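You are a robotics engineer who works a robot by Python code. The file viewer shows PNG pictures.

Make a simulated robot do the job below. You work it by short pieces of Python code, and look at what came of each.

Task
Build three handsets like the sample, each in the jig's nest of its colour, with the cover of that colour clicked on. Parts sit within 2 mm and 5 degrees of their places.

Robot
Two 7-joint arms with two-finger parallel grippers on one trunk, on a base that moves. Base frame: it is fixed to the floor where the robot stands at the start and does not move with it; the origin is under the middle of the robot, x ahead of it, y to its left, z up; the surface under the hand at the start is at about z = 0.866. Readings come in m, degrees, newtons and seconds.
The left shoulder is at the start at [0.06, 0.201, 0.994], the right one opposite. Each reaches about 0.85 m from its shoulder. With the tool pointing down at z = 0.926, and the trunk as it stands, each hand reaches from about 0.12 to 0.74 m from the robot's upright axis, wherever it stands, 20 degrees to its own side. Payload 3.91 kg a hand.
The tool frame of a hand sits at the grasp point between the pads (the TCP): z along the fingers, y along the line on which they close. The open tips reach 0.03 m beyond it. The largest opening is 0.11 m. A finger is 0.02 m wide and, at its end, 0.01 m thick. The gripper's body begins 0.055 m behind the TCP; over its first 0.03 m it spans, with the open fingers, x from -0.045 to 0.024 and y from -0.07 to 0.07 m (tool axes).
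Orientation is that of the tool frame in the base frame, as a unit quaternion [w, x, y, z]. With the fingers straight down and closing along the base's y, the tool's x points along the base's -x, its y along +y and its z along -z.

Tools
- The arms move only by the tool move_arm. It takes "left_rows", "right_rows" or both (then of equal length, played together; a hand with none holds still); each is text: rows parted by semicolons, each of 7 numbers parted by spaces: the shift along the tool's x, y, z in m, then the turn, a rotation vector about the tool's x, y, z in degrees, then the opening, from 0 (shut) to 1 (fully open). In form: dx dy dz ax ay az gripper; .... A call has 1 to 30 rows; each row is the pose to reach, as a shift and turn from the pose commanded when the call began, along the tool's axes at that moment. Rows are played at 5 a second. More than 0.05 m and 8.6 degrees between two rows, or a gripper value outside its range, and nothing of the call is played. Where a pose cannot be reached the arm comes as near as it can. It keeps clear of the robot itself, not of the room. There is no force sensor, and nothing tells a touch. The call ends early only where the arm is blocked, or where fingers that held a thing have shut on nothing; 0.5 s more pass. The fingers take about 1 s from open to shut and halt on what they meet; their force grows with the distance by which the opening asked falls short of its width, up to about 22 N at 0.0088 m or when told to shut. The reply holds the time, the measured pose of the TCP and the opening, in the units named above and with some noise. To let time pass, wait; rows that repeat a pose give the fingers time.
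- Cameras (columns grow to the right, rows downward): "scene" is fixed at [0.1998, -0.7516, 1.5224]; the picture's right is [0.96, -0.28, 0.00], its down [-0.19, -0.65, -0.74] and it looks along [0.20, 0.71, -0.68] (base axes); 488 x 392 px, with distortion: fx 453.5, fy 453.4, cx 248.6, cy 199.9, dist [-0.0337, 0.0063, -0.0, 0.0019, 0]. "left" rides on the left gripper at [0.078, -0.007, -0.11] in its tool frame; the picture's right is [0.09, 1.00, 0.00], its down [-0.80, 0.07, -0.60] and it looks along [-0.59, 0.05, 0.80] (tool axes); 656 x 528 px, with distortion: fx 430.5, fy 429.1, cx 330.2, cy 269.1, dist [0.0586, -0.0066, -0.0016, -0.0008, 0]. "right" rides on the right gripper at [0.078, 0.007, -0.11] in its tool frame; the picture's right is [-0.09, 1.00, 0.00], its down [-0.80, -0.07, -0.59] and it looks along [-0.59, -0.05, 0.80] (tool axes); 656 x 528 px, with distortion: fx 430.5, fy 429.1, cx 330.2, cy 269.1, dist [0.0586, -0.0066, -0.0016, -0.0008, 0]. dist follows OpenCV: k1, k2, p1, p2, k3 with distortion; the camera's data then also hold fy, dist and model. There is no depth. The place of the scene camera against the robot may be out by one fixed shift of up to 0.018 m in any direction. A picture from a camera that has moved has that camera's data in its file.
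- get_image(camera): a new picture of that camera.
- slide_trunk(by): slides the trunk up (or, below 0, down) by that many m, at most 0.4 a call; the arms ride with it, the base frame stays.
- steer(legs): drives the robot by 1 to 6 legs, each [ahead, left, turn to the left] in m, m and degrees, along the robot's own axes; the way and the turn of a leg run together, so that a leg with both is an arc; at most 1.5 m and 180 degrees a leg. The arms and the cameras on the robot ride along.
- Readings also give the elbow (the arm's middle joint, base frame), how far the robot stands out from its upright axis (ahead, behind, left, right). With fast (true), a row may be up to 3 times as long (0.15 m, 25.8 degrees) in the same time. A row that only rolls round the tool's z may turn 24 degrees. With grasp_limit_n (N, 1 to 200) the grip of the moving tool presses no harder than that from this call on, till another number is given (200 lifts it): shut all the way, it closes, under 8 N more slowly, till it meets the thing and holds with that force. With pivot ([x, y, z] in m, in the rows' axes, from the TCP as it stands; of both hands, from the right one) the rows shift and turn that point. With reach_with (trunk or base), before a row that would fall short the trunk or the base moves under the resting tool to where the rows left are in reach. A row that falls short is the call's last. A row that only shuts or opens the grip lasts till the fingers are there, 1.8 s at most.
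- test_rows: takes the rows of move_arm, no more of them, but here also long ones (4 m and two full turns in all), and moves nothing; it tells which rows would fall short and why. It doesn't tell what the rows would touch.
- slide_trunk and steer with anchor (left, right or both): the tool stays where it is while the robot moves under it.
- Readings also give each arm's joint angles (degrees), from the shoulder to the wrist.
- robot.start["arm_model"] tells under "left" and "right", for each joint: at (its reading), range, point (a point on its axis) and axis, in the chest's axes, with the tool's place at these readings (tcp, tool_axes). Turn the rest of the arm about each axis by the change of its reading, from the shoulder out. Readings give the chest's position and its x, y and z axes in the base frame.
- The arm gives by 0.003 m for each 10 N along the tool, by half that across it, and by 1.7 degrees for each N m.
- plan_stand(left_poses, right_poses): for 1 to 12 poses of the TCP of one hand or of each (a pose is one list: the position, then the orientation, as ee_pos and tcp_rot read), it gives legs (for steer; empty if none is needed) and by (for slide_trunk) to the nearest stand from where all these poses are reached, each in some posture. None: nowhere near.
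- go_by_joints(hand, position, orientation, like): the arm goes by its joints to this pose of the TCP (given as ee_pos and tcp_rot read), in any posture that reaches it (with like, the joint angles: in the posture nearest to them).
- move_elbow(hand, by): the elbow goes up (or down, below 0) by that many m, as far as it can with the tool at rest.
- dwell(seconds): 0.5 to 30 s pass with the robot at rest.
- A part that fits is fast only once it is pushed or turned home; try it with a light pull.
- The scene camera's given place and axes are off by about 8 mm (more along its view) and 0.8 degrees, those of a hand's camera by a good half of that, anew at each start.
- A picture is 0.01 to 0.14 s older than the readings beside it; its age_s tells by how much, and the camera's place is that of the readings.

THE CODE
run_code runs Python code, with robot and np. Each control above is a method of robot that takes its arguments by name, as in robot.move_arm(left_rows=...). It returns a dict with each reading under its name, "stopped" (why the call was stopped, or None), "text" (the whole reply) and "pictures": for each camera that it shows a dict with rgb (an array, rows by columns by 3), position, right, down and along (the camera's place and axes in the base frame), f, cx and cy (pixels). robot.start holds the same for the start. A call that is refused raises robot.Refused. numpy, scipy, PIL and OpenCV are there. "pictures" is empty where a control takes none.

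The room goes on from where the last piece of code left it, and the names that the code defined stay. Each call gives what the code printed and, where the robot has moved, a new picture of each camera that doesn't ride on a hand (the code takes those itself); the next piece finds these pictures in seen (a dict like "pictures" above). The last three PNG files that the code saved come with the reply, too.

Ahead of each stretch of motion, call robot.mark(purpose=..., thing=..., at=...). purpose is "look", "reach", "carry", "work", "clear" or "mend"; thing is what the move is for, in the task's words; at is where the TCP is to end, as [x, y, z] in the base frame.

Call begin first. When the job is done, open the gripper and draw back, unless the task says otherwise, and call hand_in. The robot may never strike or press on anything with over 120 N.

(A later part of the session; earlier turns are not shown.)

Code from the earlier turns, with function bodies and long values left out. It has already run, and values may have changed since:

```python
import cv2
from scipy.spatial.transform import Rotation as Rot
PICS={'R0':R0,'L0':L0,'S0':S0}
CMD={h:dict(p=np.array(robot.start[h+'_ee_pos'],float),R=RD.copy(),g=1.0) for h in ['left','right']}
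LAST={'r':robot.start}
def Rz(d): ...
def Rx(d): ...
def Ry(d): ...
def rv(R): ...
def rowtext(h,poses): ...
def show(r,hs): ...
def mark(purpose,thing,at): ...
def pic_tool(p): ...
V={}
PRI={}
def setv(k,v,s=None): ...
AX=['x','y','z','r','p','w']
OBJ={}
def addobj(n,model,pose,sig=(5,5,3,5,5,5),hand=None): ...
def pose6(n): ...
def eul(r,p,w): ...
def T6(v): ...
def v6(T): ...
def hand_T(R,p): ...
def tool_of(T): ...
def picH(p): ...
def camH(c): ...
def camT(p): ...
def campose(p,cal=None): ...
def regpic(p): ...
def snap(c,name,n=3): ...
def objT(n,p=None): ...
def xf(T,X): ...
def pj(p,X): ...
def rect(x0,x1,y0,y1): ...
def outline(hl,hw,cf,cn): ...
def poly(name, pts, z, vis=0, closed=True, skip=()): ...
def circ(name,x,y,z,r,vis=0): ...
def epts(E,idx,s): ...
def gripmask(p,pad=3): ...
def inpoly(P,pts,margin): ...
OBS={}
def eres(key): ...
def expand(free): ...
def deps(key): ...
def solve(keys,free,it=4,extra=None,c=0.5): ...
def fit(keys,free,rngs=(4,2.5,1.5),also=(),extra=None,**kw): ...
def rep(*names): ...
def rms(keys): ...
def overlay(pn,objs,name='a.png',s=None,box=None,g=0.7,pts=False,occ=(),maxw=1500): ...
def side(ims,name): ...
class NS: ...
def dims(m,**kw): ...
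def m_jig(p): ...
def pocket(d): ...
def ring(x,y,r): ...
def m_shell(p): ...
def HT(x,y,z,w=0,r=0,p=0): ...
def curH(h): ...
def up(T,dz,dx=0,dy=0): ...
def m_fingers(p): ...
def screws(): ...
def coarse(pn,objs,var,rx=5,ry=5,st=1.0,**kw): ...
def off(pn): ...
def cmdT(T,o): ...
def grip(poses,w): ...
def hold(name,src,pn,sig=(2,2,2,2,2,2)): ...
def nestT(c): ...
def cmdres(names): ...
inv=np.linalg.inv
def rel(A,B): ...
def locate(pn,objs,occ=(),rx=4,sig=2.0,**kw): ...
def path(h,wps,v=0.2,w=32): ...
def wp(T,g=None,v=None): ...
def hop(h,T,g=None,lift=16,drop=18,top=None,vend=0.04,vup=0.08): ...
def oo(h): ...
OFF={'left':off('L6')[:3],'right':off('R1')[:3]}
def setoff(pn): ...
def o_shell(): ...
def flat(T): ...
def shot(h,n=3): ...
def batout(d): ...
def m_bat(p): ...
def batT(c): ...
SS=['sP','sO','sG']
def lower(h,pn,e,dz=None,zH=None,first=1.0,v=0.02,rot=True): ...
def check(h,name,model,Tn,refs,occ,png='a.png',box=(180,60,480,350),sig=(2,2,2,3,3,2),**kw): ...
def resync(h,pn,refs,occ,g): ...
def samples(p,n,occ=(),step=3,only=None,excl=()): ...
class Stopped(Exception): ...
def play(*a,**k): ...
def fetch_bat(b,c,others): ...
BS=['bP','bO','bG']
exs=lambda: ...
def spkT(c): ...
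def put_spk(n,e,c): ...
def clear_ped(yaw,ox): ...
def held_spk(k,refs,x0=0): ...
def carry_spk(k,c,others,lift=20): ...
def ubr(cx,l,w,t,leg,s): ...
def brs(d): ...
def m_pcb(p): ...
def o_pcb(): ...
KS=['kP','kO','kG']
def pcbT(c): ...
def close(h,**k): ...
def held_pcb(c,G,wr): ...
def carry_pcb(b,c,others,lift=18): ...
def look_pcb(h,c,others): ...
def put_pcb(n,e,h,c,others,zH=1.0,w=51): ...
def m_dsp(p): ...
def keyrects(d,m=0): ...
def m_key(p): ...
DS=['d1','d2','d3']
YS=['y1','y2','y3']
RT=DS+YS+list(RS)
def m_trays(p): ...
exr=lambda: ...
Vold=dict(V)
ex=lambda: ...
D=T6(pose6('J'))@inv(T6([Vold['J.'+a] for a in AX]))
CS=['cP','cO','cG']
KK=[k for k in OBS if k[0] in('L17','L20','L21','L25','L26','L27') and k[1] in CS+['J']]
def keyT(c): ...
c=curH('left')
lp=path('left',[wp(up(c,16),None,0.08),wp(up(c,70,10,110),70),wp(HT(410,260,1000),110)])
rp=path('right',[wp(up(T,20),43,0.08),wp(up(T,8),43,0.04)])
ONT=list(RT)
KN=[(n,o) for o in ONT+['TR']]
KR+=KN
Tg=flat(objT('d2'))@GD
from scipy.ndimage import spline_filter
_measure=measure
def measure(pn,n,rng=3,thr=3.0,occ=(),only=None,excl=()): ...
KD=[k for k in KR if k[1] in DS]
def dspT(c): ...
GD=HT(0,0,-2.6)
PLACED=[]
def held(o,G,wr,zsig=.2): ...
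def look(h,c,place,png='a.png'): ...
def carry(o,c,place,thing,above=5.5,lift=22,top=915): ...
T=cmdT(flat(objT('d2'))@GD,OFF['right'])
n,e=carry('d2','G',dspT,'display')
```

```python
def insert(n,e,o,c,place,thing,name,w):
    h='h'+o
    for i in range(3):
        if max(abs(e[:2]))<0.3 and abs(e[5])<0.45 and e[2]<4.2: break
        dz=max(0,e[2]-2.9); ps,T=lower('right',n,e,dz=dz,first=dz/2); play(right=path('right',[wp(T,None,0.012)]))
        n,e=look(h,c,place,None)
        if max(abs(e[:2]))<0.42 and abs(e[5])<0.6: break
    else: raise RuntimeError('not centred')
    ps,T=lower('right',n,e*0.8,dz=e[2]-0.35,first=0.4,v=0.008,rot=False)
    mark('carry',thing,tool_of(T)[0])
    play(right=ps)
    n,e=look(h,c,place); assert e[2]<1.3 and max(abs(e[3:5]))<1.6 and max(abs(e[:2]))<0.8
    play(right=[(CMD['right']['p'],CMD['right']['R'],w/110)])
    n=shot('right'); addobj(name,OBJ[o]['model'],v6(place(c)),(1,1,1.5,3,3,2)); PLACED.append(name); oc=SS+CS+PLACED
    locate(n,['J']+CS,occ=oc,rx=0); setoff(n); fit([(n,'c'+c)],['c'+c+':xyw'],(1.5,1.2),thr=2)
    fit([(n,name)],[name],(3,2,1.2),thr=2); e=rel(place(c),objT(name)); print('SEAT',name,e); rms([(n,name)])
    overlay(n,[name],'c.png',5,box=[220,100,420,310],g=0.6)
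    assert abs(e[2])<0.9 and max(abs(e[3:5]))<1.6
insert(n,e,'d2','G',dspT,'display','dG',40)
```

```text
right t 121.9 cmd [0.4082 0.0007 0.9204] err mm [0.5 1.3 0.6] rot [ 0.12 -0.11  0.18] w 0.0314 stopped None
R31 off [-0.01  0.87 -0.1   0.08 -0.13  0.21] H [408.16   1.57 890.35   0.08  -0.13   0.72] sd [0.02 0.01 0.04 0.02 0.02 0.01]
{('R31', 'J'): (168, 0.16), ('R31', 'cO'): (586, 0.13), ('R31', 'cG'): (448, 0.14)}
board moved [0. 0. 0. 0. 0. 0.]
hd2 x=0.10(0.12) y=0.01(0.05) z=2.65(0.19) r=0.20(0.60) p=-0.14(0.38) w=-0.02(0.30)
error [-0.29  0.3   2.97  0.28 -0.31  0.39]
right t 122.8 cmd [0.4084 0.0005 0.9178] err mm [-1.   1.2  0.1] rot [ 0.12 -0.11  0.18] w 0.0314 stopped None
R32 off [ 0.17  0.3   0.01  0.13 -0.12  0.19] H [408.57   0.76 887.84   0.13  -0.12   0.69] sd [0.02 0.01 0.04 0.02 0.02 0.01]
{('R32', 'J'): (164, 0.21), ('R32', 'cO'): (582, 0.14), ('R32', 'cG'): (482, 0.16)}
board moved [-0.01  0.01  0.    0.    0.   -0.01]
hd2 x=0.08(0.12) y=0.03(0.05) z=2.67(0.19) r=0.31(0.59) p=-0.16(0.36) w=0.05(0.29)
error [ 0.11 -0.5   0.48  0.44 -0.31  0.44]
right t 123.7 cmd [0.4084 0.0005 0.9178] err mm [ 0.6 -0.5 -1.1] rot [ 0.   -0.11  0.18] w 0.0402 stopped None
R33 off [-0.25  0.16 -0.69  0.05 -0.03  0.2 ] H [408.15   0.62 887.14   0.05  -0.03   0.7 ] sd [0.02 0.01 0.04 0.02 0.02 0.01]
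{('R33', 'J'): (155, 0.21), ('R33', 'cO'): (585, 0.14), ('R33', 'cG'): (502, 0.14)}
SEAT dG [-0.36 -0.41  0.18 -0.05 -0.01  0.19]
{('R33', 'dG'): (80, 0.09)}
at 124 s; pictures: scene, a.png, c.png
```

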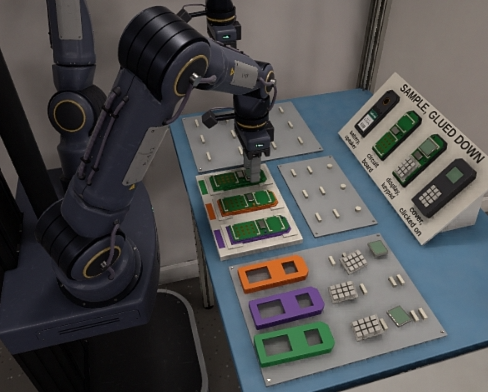

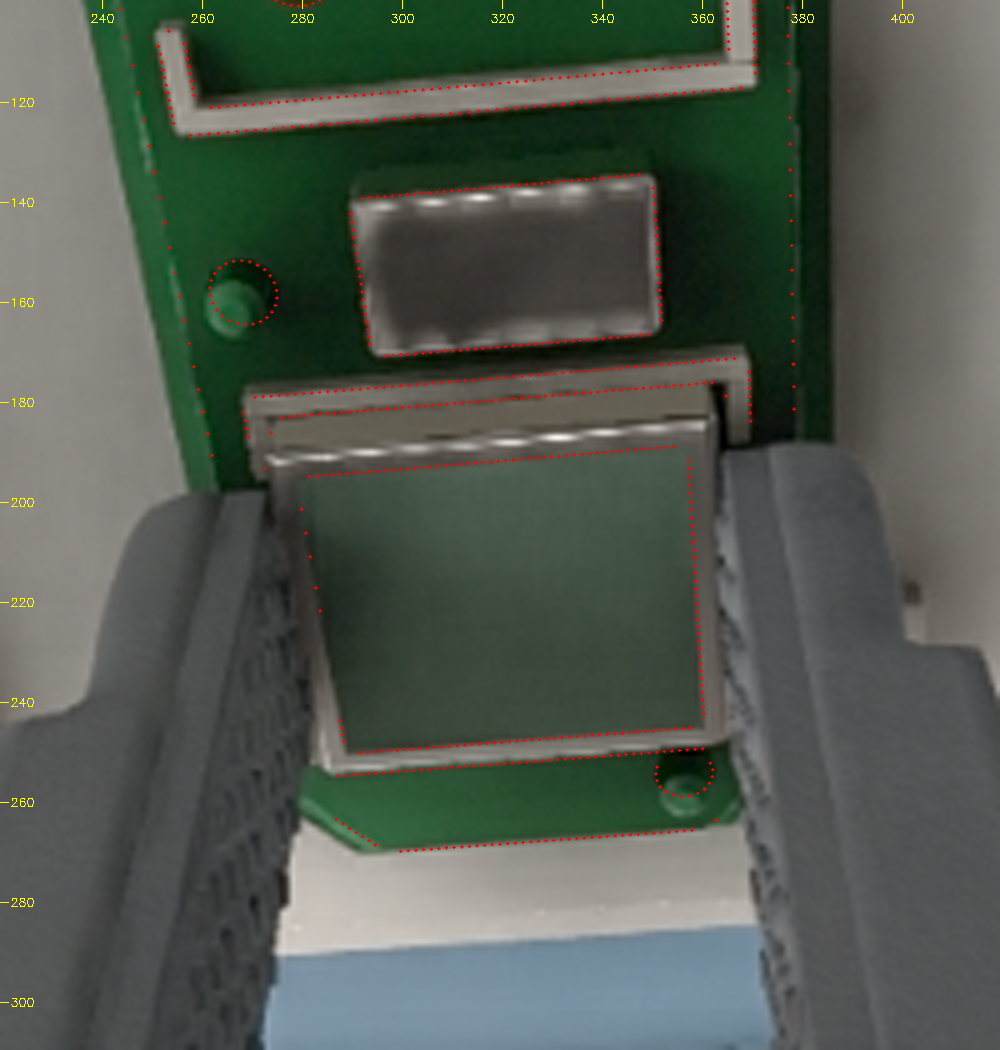

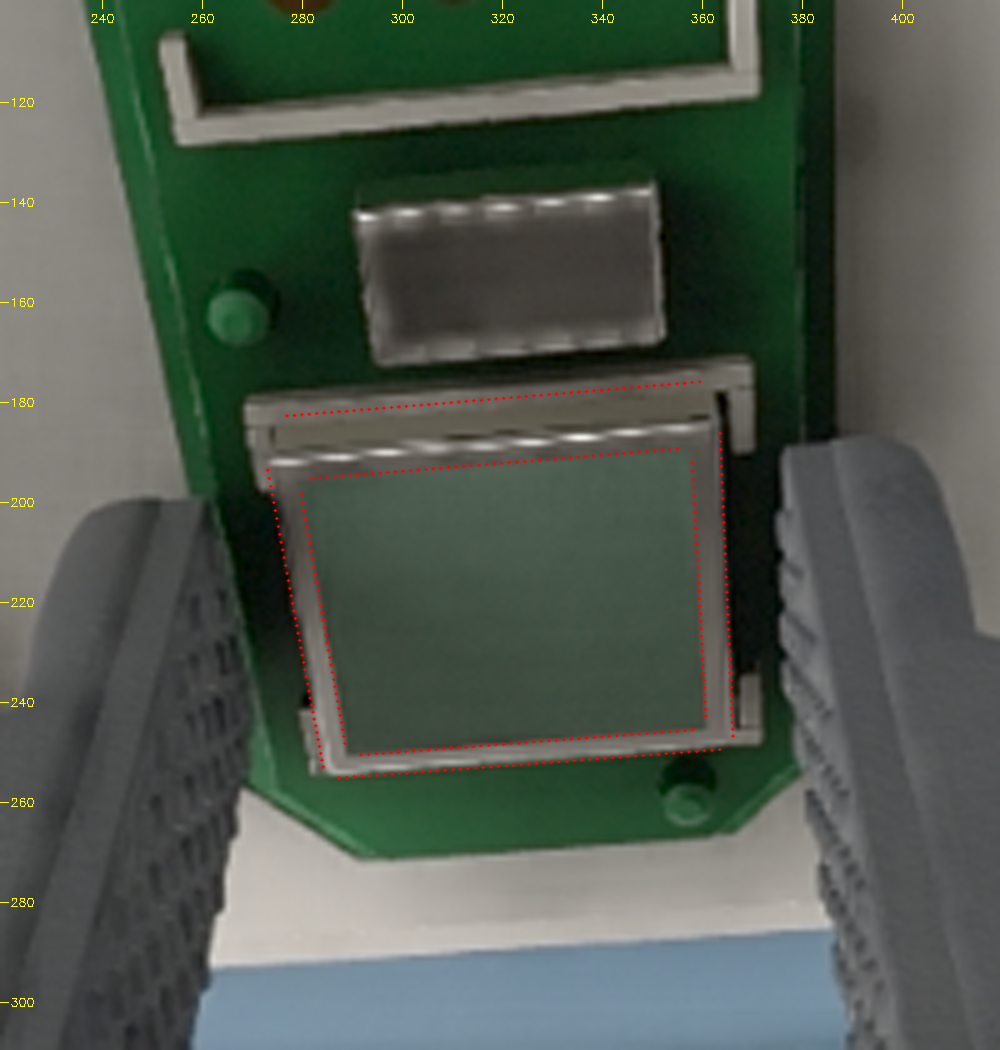

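```python
def insert(n,e,o,c,place,thing,name,w):
    h='h'+o
    for i in range(3):
        if max(abs(e[:2]))<0.35 and abs(e[5])<0.5 and e[2]<5.2: break
        dz=max(0,e[2]-2.9); ps,T=lower('right',n,e*0.9,dz=dz,first=dz/2); play(right=path('right',[wp(T,None,0.012)]))
        n,e=look(h,c,place,None)
        if max(abs(e[:2]))<0.5 and abs(e[5])<0.6: break
    else: raise RuntimeError('not centred')
    ps,T=lower('right',n,e*0.6,dz=e[2]-0.4,first=0.4,v=0.01,rot=False)
    mark('carry',thing,tool_of(T)[0])
    play(right=ps)
    n,e=look(h,c,place); assert e[2]<1.3 and max(abs(e[3:5]))<1.6 and max(abs(e[:2]))<0.85
    play(right=[(CMD['right']['p'],CMD['right']['R'],w/110)])
    n=shot('right'); addobj(name,OBJ[o]['model'],v6(place(c)),(1,1,1.5,3,3,2)); PLACED.append(name); oc=SS+CS+PLACED
    locate(n,['J']+CS,occ=oc,rx=0); setoff(n); fit([(n,'c'+c)],['c'+c+':xyw'],(1.5,1.2),thr=2)
    fit([(n,name)],[name],(3,2,1.2),thr=2); e=rel(place(c),objT(name)); print('SEAT',name,e); rms([(n,name)])
    overlay(n,[name],'c.png',5,box=[220,100,420,310],g=0.6)
    assert abs(e[2])<0.9 and max(abs(e[3:5]))<1.6
def pick_dsp(o):
    Tg=flat(objT(o))@GD; T=cmdT(Tg,[0.4,-0.6,-1.1])
    mark('reach','display',tool_of(T)[0])
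    play(right=hop('right',up(T,5),42,lift=14,drop=22,top=915))
    n=shot('right'); locate(n,ONT+['TR'],rx=2,occ=ONT); setoff(n); e=rel(Tg,picH(PICS[n])); print(e); assert max(abs(e[:2]))<2.5 and abs(e[2]-5)<1.8
    T=cmdT(Tg,OFF['right'])
    play(right=grip(path('right',[wp(T,39,0.02)]),0))
    held(o,GD,(30.5,32.5))
_rms=rms
def rms(keys):
    keys=[k for k in keys if k in OBS and len(OBS[k]['s'])]; print(' '.join('%s:%.2f'%(k[1],np.median(abs(eres(k)))) for k in keys))
pick_dsp('d3')
n,e=carry('d3','O',dspT,'display',above=4.8,lift=26)
```

```text
right t 127.8 cmd [ 0.5503 -0.4108  0.905 ] err mm [ 0.7 -0.1 -1.5] rot [ 0.33  0.14 -0.29] w 0.0402 stopped None
R34 off [ 0.79 -1.08 -1.35  0.37 -0.06 -0.23] H [ 551.06 -411.85  873.65    0.37   -0.06    9.47] sd [0.01 0.01 0.03 0.02 0.02 0.01]
d1:0.15 d3:0.13 y1:0.60 y2:0.32 y3:0.24 r2f:0.12 r3f:0.13 r2a:0.13 r2b:0.08 r3a:0.16 r3b:0.12 TR:0.10
[ 0.3  -0.54  4.75  0.37 -0.06 -0.23]
right t 130.3 cmd [ 0.5499 -0.4103  0.9002] err mm [ 0.3  0.1 -0.9] rot [0.23 0.02 0.17] w 0.0313 stopped None
R35 off [ 0.56 -0.39 -1.19  0.25 -0.26  0.3 ] H [ 550.44 -410.67  869.06    0.25   -0.26   10.  ] sd [0.01 0.01 0.03 0.02 0.02 0.01]
d1:0.06 y1:0.63 y2:0.37 y3:0.25 r2f:0.14 r3f:0.16 r2a:0.12 r2b:0.08 r3a:0.18 r3b:0.12 TR:0.13
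expected [ 0.12 -0.71  2.44 -0.24  0.28 -0.3 ]
hd3 x=0.60(0.11) y=0.02(0.04) z=2.43(0.18) r=-0.41(0.57) p=-0.15(0.34) w=-0.27(0.26)
hd3:0.09
right t 134.3 cmd [ 0.4078 -0.0787  0.9229] err mm [-0.7  0.9 -0.8] rot [0.11 0.   0.31] w 0.0313 stopped None
R36 off [ 0.07  0.57 -0.71  0.12 -0.1   0.29] H [407.92 -78.09 892.19   0.12  -0.1    0.56] sd [0.01 0.01 0.02 0.01 0.02 0.01]
J:0.25 cP:0.12 cO:0.15 cG:0.14
board moved [-0.02  0.02  0.    0.    0.   -0.  ]
hd3 x=0.60(0.11) y=0.01(0.05) z=2.43(0.19) r=-0.05(0.59) p=0.08(0.36) w=-0.11(0.28)
error [ 0.08  0.45  4.6   0.04 -0.06  0.46]
at 134 s; pictures: scene, b.png, a.png
```

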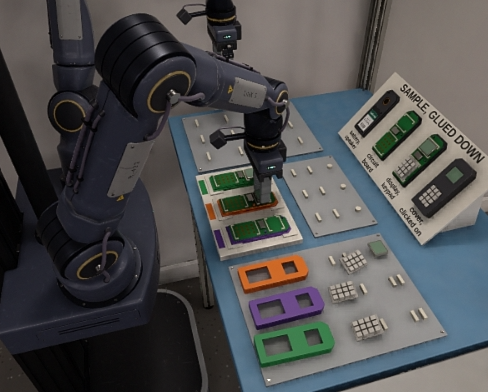

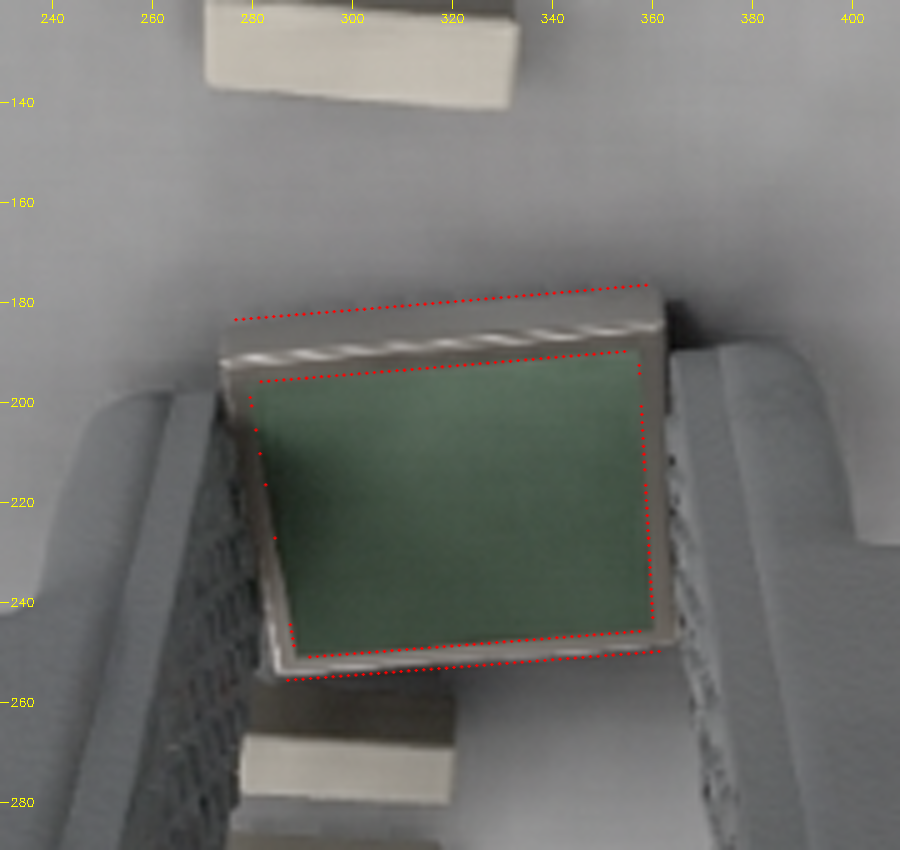

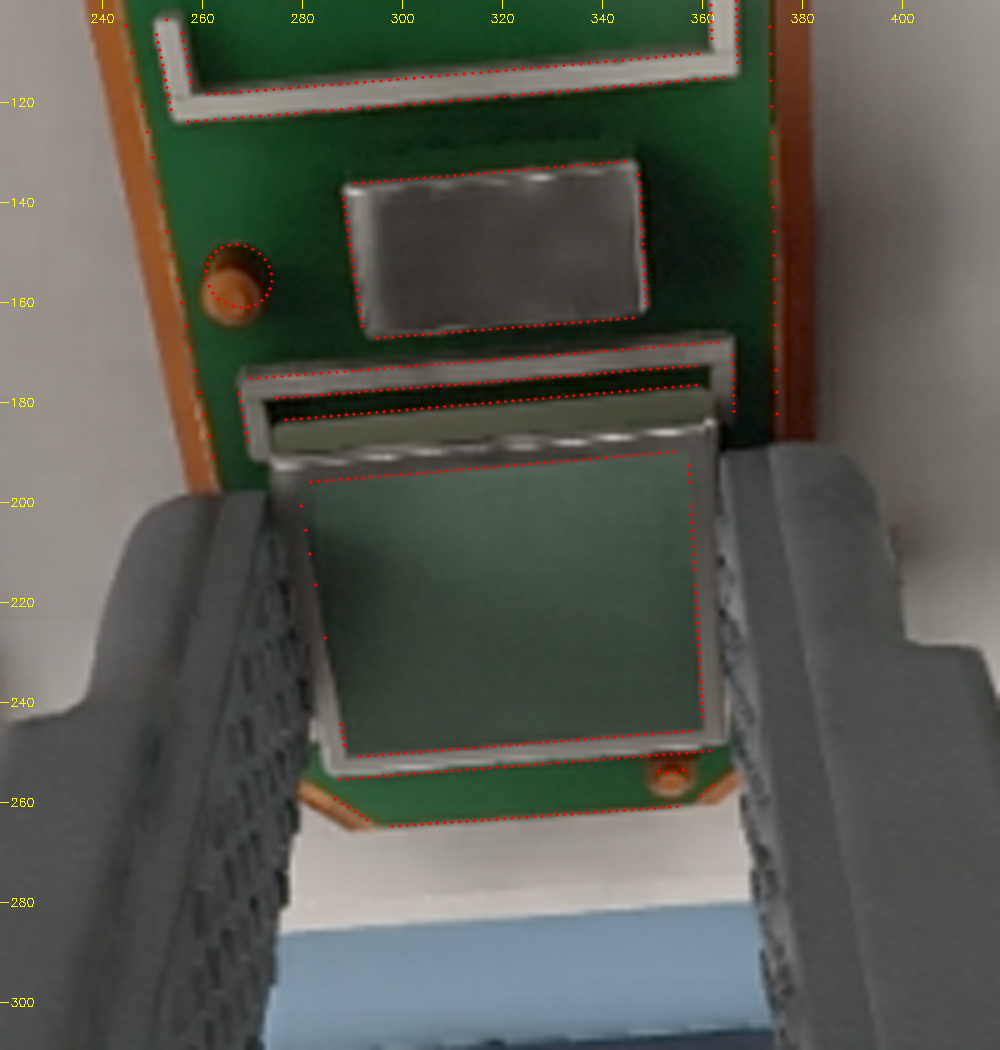

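```python
setv('hd3.w',0,.1)
insert(n,e,'d3','O',dspT,'display','dO',40)
pick_dsp('d1'); setv('hd1.w',0,.1)
n,e=carry('d1','P',dspT,'display',above=4.8,lift=20)
```

```text
right t 135.2 cmd [ 0.4078 -0.0791  0.9212] err mm [-1.1  0.7 -1.6] rot [ 0.11  0.   -0.03] w 0.0313 stopped None
R37 off [-0.42  0.27 -1.25  0.08 -0.04  0.03] H [407.36 -78.8  889.95   0.08  -0.04   0.06] sd [0.01 0.01 0.01 0.01 0.02 0.01]
J:0.23 cP:0.12 cO:0.14 cG:0.13
board moved [-0.02  0.01  0.    0.    0.    0.01]
hd3 x=0.57(0.11) y=0.01(0.05) z=2.47(0.19) r=0.12(0.51) p=-0.06(0.38) w=-0.01(0.09)
error [-0.48 -0.28  2.4   0.17 -0.14  0.05]
right t 136.0 cmd [ 0.4081 -0.0789  0.9192] err mm [ 0.6 -1.3 -1.3] rot [ 0.11  0.   -0.03] w 0.0313 stopped None
R38 off [-0.11  0.49 -0.78  0.07 -0.04  0.03] H [407.95 -78.41 888.42   0.07  -0.04   0.06] sd [0.01 0.01 0.01 0.01 0.02 0.01]
J:0.20 cP:0.13 cO:0.13 cG:0.14
board moved [0.01 0.01 0.   0.   0.   0.02]
hd3 x=0.59(0.11) y=-0.02(0.05) z=2.43(0.18) r=-0.01(0.50) p=-0.01(0.37) w=-0.01(0.09)
error [ 0.12  0.07  0.83  0.04 -0.09  0.04]
right t 136.8 cmd [ 0.4081 -0.0789  0.9192] err mm [ 0.8 -0.1 -0.3] rot [ 0.11  0.   -0.03] w 0.0405 stopped None
R39 off [ 0.06 -0.38 -0.98  0.01  0.02  0.03] H [408.12 -79.28 888.22   0.01   0.02   0.05] sd [0.01 0.01 0.01 0.01 0.02 0.01]
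J:0.20 cP:0.13 cO:0.50 cG:0.17
SEAT dO [ 0.36 -0.38  0.22 -0.02 -0.14  0.03]
dO:0.07
right t 140.0 cmd [ 0.5826 -0.2685  0.9129] err mm [ 0.8  0.3 -1. ] rot [ 0.11  0.   -0.02] w 0.0405 stopped None
R40 off [ 0.75 -0.19 -0.87  0.05 -0.07  0.04] H [ 583.33 -268.65  882.06    0.05   -0.07    0.06] sd [0.01 0.02 0.04 0.02 0.03 0.01]
d1:0.12 y1:0.22 r1f:0.38 r2f:0.29 r2a:0.21 r2b:0.13 TR:0.11
[ 0.35  0.41  5.23  0.05 -0.07  0.04]
right t 141.6 cmd [ 0.5822 -0.2689  0.9077] err mm [ 1.  -0.7 -0.2] rot [-0.    0.34 -0.02] w 0.0314 stopped None
R41 off [ 0.53 -0.55 -0.72  0.03  0.11  0.04] H [ 582.76 -269.41  876.98    0.03    0.11    0.06] sd [0.01 0.02 0.04 0.02 0.03 0.01]
y1:0.21 r1f:0.11 r2f:0.30 r2a:0.20 r2b:0.18 TR:0.10
expected [ 0.22  0.36  2.45  0.03 -0.09 -0.04]
hd1 x=0.20(0.11) y=-0.00(0.04) z=2.44(0.18) r=0.23(0.55) p=-0.11(0.35) w=-0.05(0.25)
hd1:0.08
right t 144.5 cmd [ 0.4095 -0.1599  0.9229] err mm [ 2.  -0.6 -0.7] rot [-0.    0.46 -0.06] w 0.0313 stopped None
R42 off [ 0.64 -0.17 -0.89  0.04  0.29  0.03] H [ 410.1  -160.12  892.06    0.04    0.29    0.09] sd [0.02 0.01 0.04 0.03 0.03 0.01]
J:0.17 cP:0.12 cO:0.13
board moved [-0.   -0.02  0.    0.    0.   -0.05]
hd1 x=0.18(0.11) y=0.01(0.04) z=2.43(0.18) r=0.37(0.48) p=-0.26(0.35) w=-0.02(0.09)
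error [ 0.62 -0.22  4.4   0.39 -0.02  0.06]
at 144 s; pictures: scene, c.png, b.png, a.png
```

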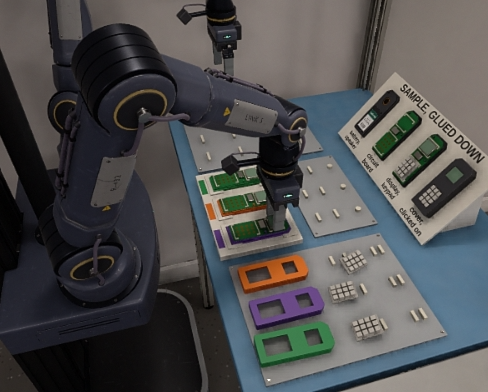

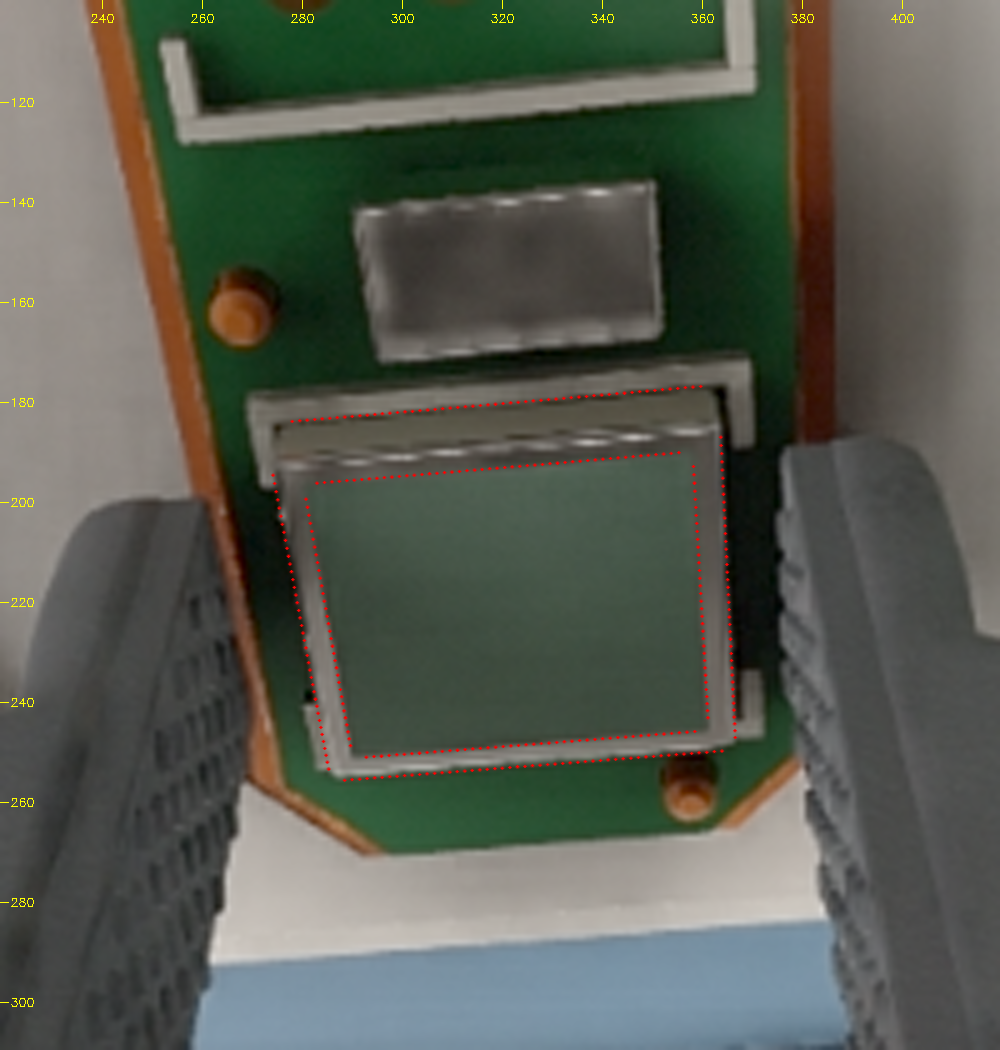

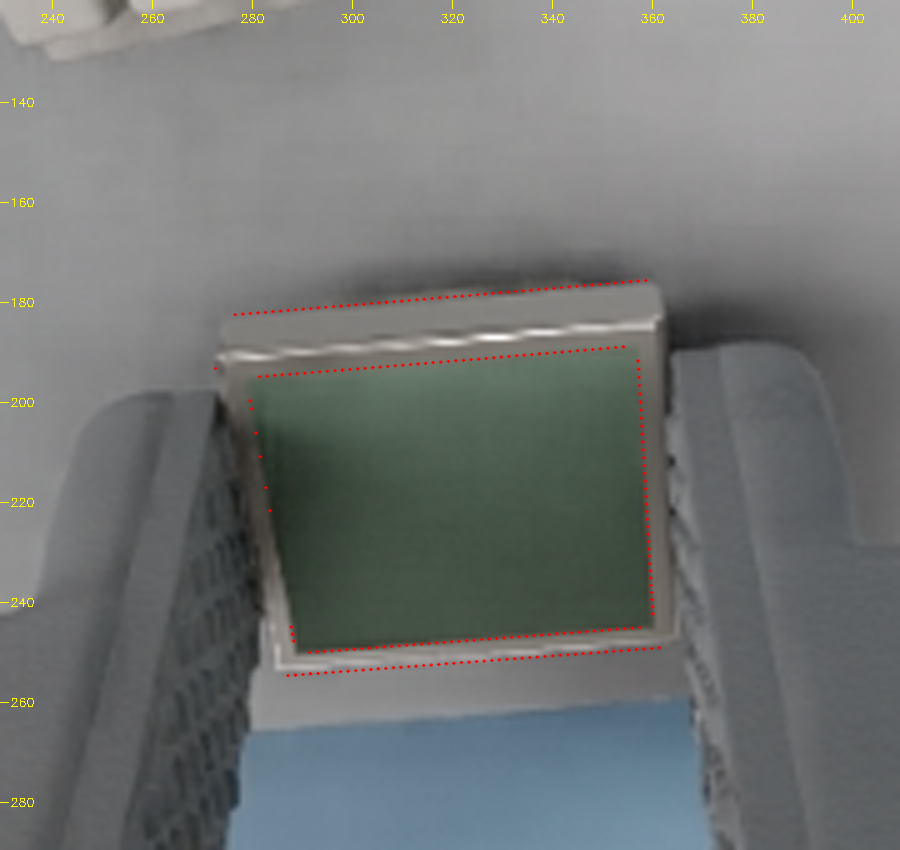

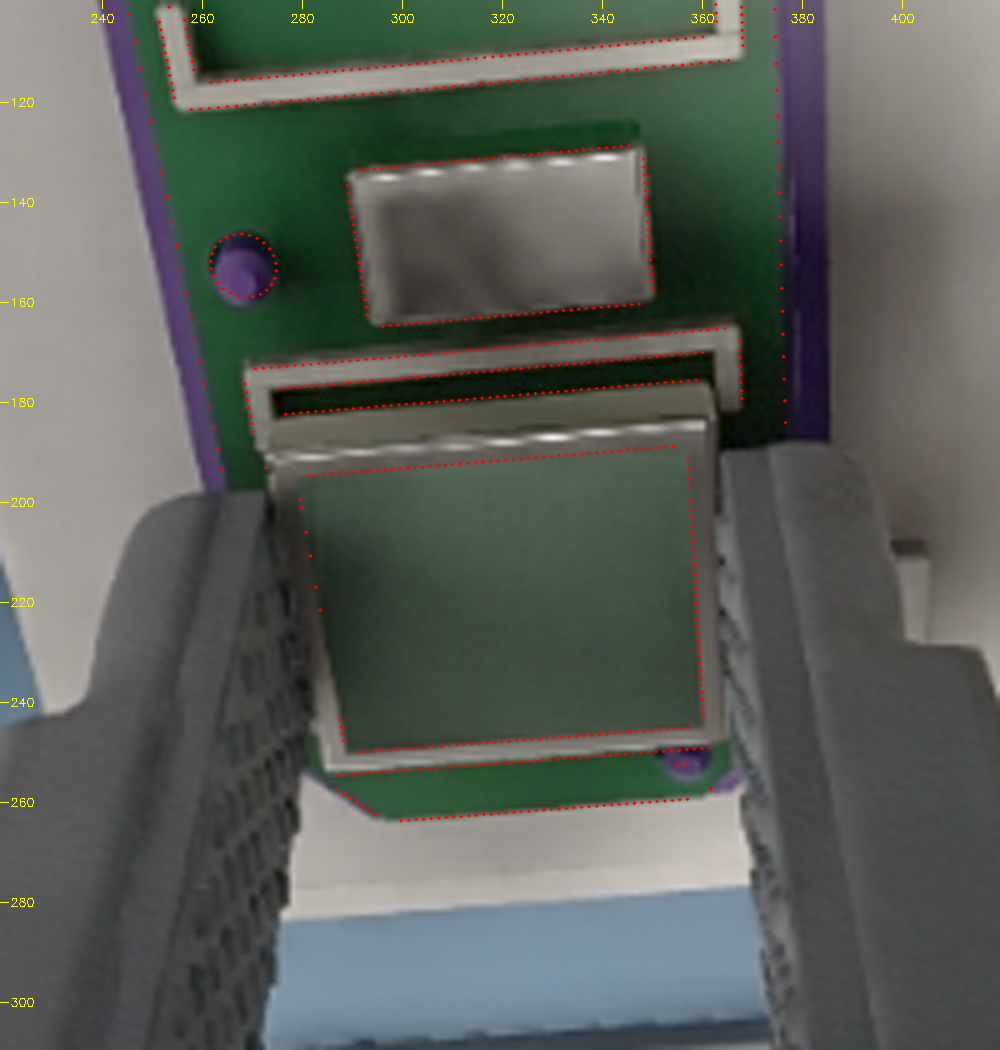

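```python
insert(n,e,'d1','P',dspT,'display','dP',40)
KY=[k for k in OBS if k[1] in YS]
for o in YS: OBJ[o]['only']=None
fit(KY,YS+['key'],(1.5,1.2,1.0)); rep(*YS,'key')
for o in YS: print(o,'bottom corners z',xf(objT(o),[(a*23,b*17,-V['key.h']-V['key.t']) for a in(-1,1) for b in(-1,1)])[:,2].round(1))
GK=HT(0,0,-4.3)
def mid(A,B,z):
    M=np.eye(4); M[:3,3]=(A[:3,3]+B[:3,3])/2; M[2,3]=z; M[:3,:3]=Rot.from_rotvec(rv(B[:3,:3]@A[:3,:3].T)/2,degrees=True).as_matrix()@A[:3,:3]; return M
def near_key(o):
    Tg=objT(o)@GK; T=cmdT(Tg,[0.5,-0.5,-1.0]); c=curH('right'); A=up(c,18); B=T@HT(0,0,26)
    mark('reach','keypad',tool_of(T)[0])
    play(right=path('right',[wp(A,None,0.08),wp(mid(A,B,918),39),wp(B,39),wp(T@HT(0,0,8),39,0.04)]))
    n=shot('right'); locate(n,ONT+['TR'],rx=2,occ=ONT); setoff(n); e=rel(Tg,picH(PICS[n])); print(e)
    overlay(n,ONT+['F'],'b.png',2,box=[0,0,656,360],occ=ONT); return Tg
Tg=near_key('y2')
```

```text
right t 145.1 cmd [ 0.4089 -0.1597  0.9214] err mm [ 2.  -1.   0.2] rot [-0.    0.34 -0.06] w 0.0313 stopped None
R43 off [ 0.78 -0.43 -0.51  0.05  0.26  0.01] H [ 409.68 -160.18  890.94    0.05    0.26    0.08] sd [0.02 0.01 0.04 0.02 0.03 0.01]
J:0.15 cP:0.13 cO:0.15
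board moved [-0.01  0.    0.    0.    0.    0.01]
hd1 x=0.16(0.11) y=-0.00(0.04) z=2.49(0.19) r=0.25(0.48) p=-0.27(0.36) w=-0.02(0.09)
error [ 0.19 -0.29  3.33  0.27 -0.05  0.03]
right t 146.0 cmd [ 0.4088 -0.1596  0.9185] err mm [ 1.1 -0.6 -0. ] rot [-0.    0.34  0.05] w 0.0313 stopped None
R44 off [ 0.67 -0.45 -0.42  0.05  0.31  0.06] H [ 409.46 -160.02  888.1     0.05    0.31    0.12] sd [0.02 0.01 0.04 0.02 0.03 0.01]
J:0.17 cP:0.15 cO:0.15
board moved [-0.01  0.04  0.    0.    0.    0.12]
hd1 x=0.15(0.11) y=-0.00(0.04) z=2.50(0.18) r=0.25(0.48) p=-0.28(0.35) w=-0.01(0.09)
error [-0.02 -0.25  0.51  0.28 -0.02 -0.04]
right t 146.9 cmd [ 0.4088 -0.1596  0.9185] err mm [ 0.4  0.1 -2.1] rot [ 0.   -0.   -0.06] w 0.0402 stopped None
R45 off [ 0.49 -0.32 -1.02  0.    0.13  0.02] H [ 409.28 -159.9   887.5     0.      0.13    0.08] sd [0.02 0.01 0.04 0.02 0.03 0.01]
J:0.19 cP:0.14 cO:0.18
SEAT dP [-0.07  0.07  0.36  0.22  0.09 -0.01]
dP:0.09
y1 x=525.92(0.01) y=-287.52(0.00) z=880.54(0.01) r=20.42(0.05) p=-0.05(0.04) w=14.65(0.02)
y2 x=475.71(0.01) y=-342.60(0.01) z=880.70(0.02) r=1.85(0.07) p=-14.17(0.09) w=-7.97(0.02)
y3 x=482.69(0.01) y=-419.74(0.01) z=882.56(0.02) r=2.28(0.09) p=-19.65(0.09) w=-6.13(0.03)
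key hl=22.80(0.01) hw=16.82(0.01) h=6.56(0.04) t=3.38(0.07) kl=4.08(0.00) kw=3.87(0.00) px=10.18(0.00) py=9.75(0.00)
y1 bottom corners z [865.3 877.1 865.3 877.2]
y2 bottom corners z [864.9 866.  876.2 877.2]
y3 bottom corners z [864.8 866.1 880.3 881.6]
right t 149.8 cmd [ 0.4669 -0.342   0.9144] err mm [ 1.1 -0.6 -0.8] rot [-0.02  0.25 -0.12] w 0.0402 stopped None
R46 off [ 0.3  -0.91 -1.59 -0.03  0.14 -0.16] H [ 474.59 -343.    883.69    1.82  -14.03   -8.14] sd [0.02 0.01 0.02 0.01 0.02 0.01]
y1:0.15 y2:0.30 y3:0.15 r1n:0.08 r1f:0.08 r2f:0.08 r2a:0.26 TR:0.24
[-0.29 -0.45  7.48 -0.07  0.14 -0.16]
at 150 s; pictures: scene, a.png, c.png, b.png
```

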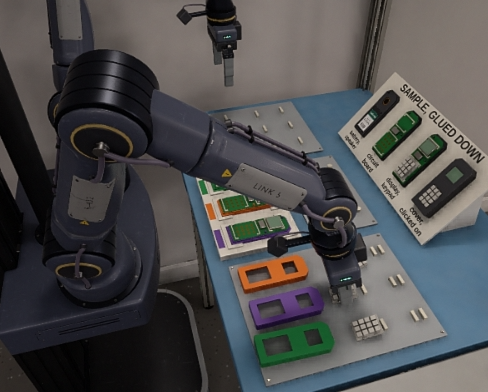

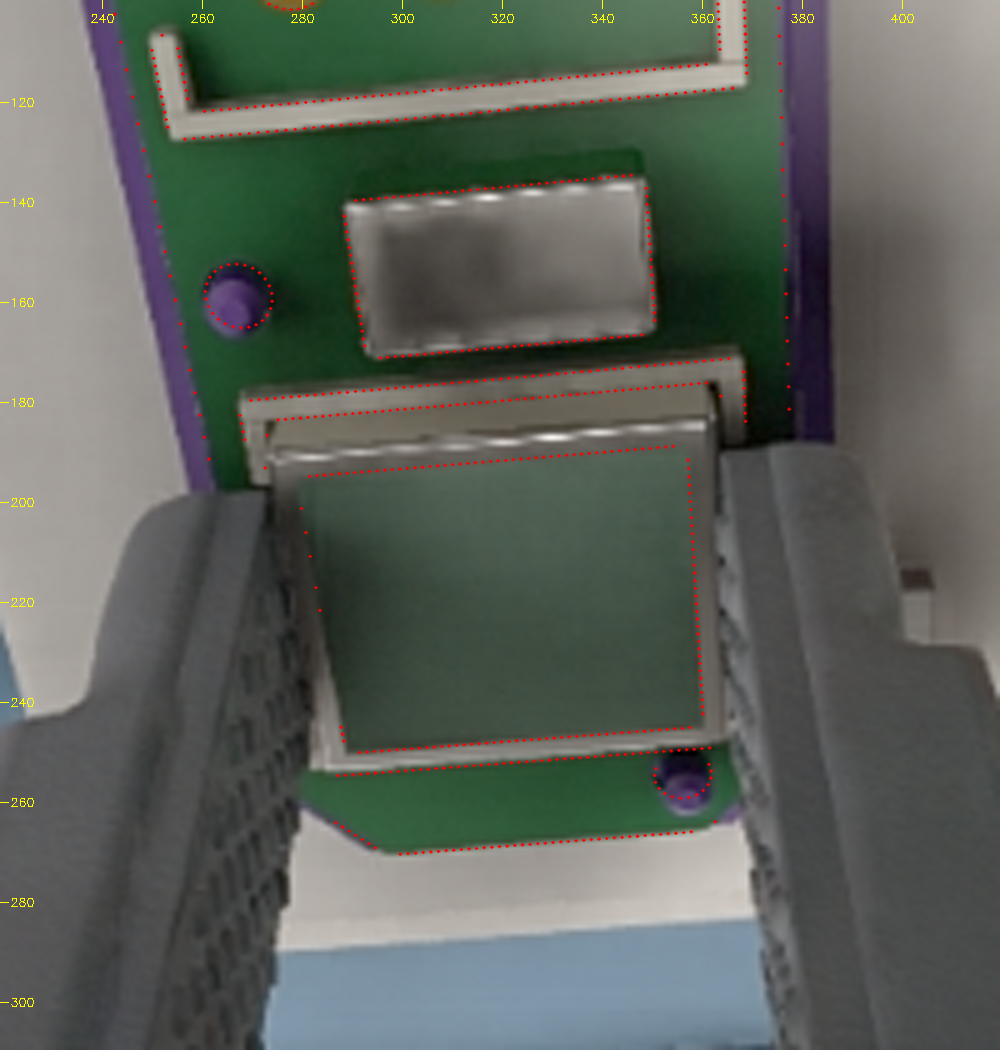

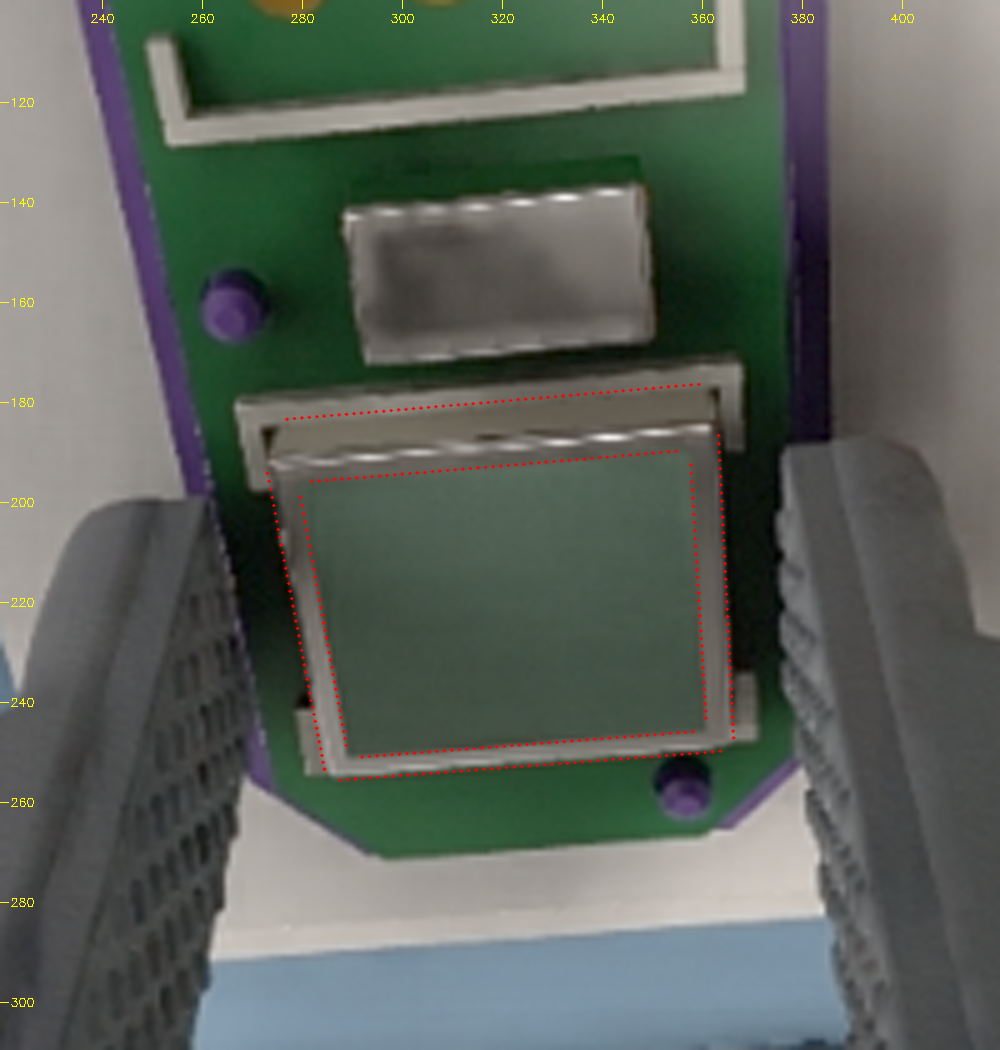

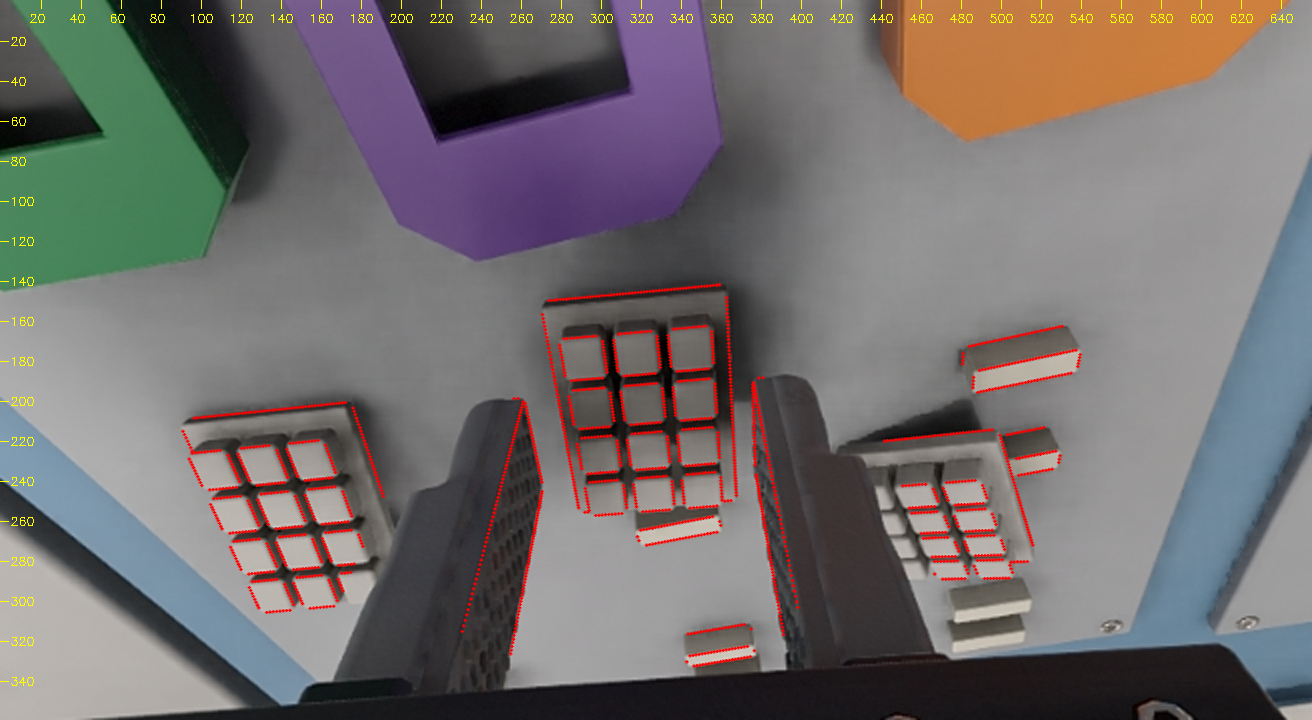

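```python
def grip_key(o,Tg):
    T=cmdT(Tg@HT(0,0,-0.2),OFF['right'])
    mark('reach','keypad',tool_of(T)[0])
    play(right=grip(path('right',[wp(T,35,0.02)]),0),grasp_limit_n=12)
    held(o,GK,(26,29.5),zsig=.4)
grip_key('y2',Tg)
```

```text
right t 151.1 cmd [ 0.4691 -0.3416  0.907 ] err mm [-0.2  1.2 -1. ] rot [-0.02  0.14 -0.12] w 0.0269 stopped None
R47 off [-0.05 -0.61 -1.47 -0.03 -0.09 -0.12] H [ 476.47 -342.31  876.46    1.82  -14.27   -8.09] sd [0.02 0.03 0.02 0.02 0.03 0.02]
y1:0.17 y3:0.14 r1n:0.12 r1f:0.06 r2f:0.06 r3f:0.14 r2a:0.19 TR:0.18
expected [ 0.35 -0.26  4.29  0.06  0.1   0.11]
hy2 x=-0.27(0.09) y=-0.05(0.02) z=5.58(0.16) r=0.85(0.19) p=-0.10(0.15) w=0.16(0.07)
hy2:0.22
Traceback (most recent call last):
  File "code61", line 7, in <module>
    grip_key('y2',Tg)
    ~~~~~~~~^^^^^^^^^
  File "code61", line 6, in grip_key
    held(o,GK,(26,29.5),zsig=.4)
    ~~~~^^^^^^^^^^^^^^^^^^^^^^^^
  File "code56", line 10, in held
    assert wr[0]<LAST['r']['right_grip_width']*1000<wr[1] and abs(e[2])<1.0 and max(abs(e[3:]))<2.5
           ^^^^^^^^^^^^^^^^^^^^^^^^^^^^^^^^^^^^^^^^^^^^^^^^^^^^^^^^^^^^^^^^^^^^^^^^^^^^^^^^^^^^^^^^
AssertionError
at 151 s; pictures: scene, b.png
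```

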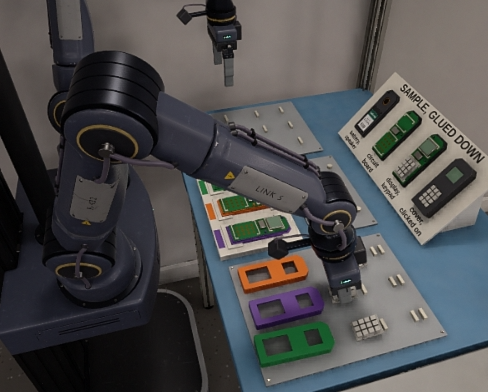

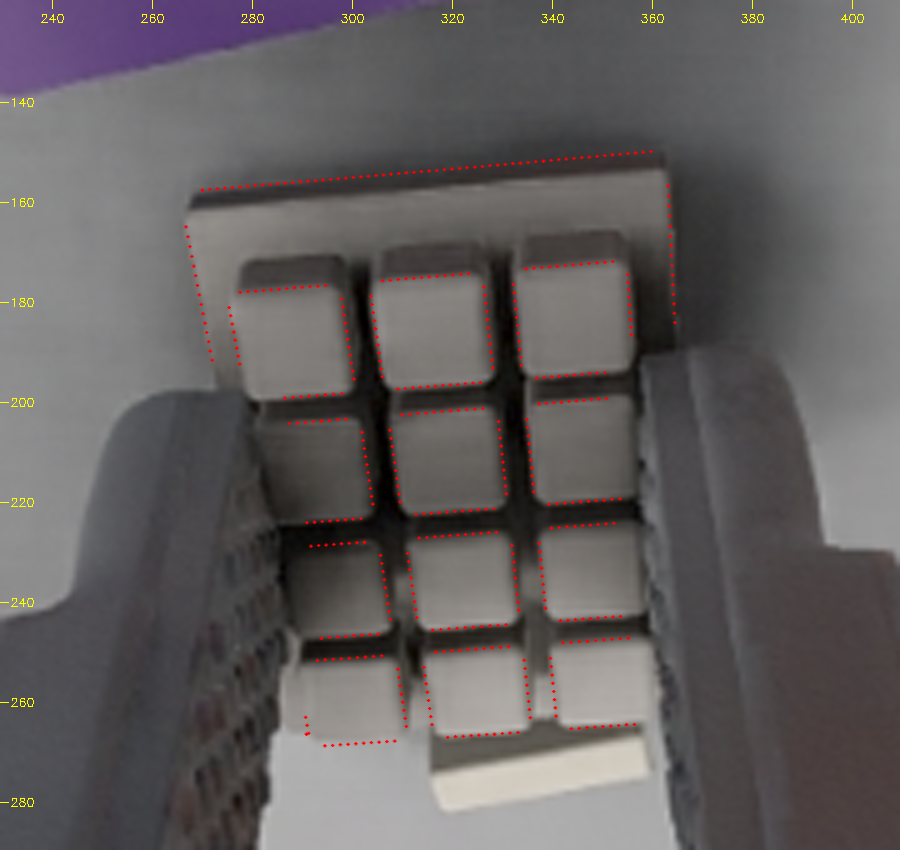

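```python
h='hy2'; n='R47'
dims('key',px=(10.2,.01),py=(9.8,.01))
setv(h+'.z',4.3,3); fit([(n,h)],[h,'key.kl','key.kw'],(2,1.2,1.0),thr=2,only=['k']); rep(h,'key'); rms([(n,h)])
setv(h+'.z',4.3,.1); setv(h+'.r',0,.2); fit([(n,h)],[h,'key.kl','key.kw'],(2,1.2,1.0),thr=2,only=['k']); rep(h,'key'); rms([(n,h)])
measure(n,h,1.5,thr=2)
overlay(n,[h],'b.png',8,box=[250,135,390,285],g=0.6,pts=True);
```

```text
hy2 x=0.35(0.14) y=-0.19(0.02) z=4.50(0.24) r=1.22(0.21) p=-0.69(0.20) w=0.38(0.06)
key hl=22.80(0.01) hw=16.82(0.01) h=6.56(0.04) t=3.38(0.07) kl=4.08(0.01) kw=3.76(0.01) px=10.20(0.00) py=9.80(0.00)
hy2:0.19
hy2 x=0.50(0.06) y=-0.22(0.01) z=4.29(0.09) r=0.41(0.15) p=-0.97(0.14) w=0.27(0.06)
key hl=22.80(0.01) hw=16.82(0.01) h=6.56(0.04) t=3.38(0.07) kl=4.07(0.01) kw=3.75(0.01) px=10.20(0.00) py=9.80(0.00)
hy2:0.20
at 151 s; pictures: b.png
```

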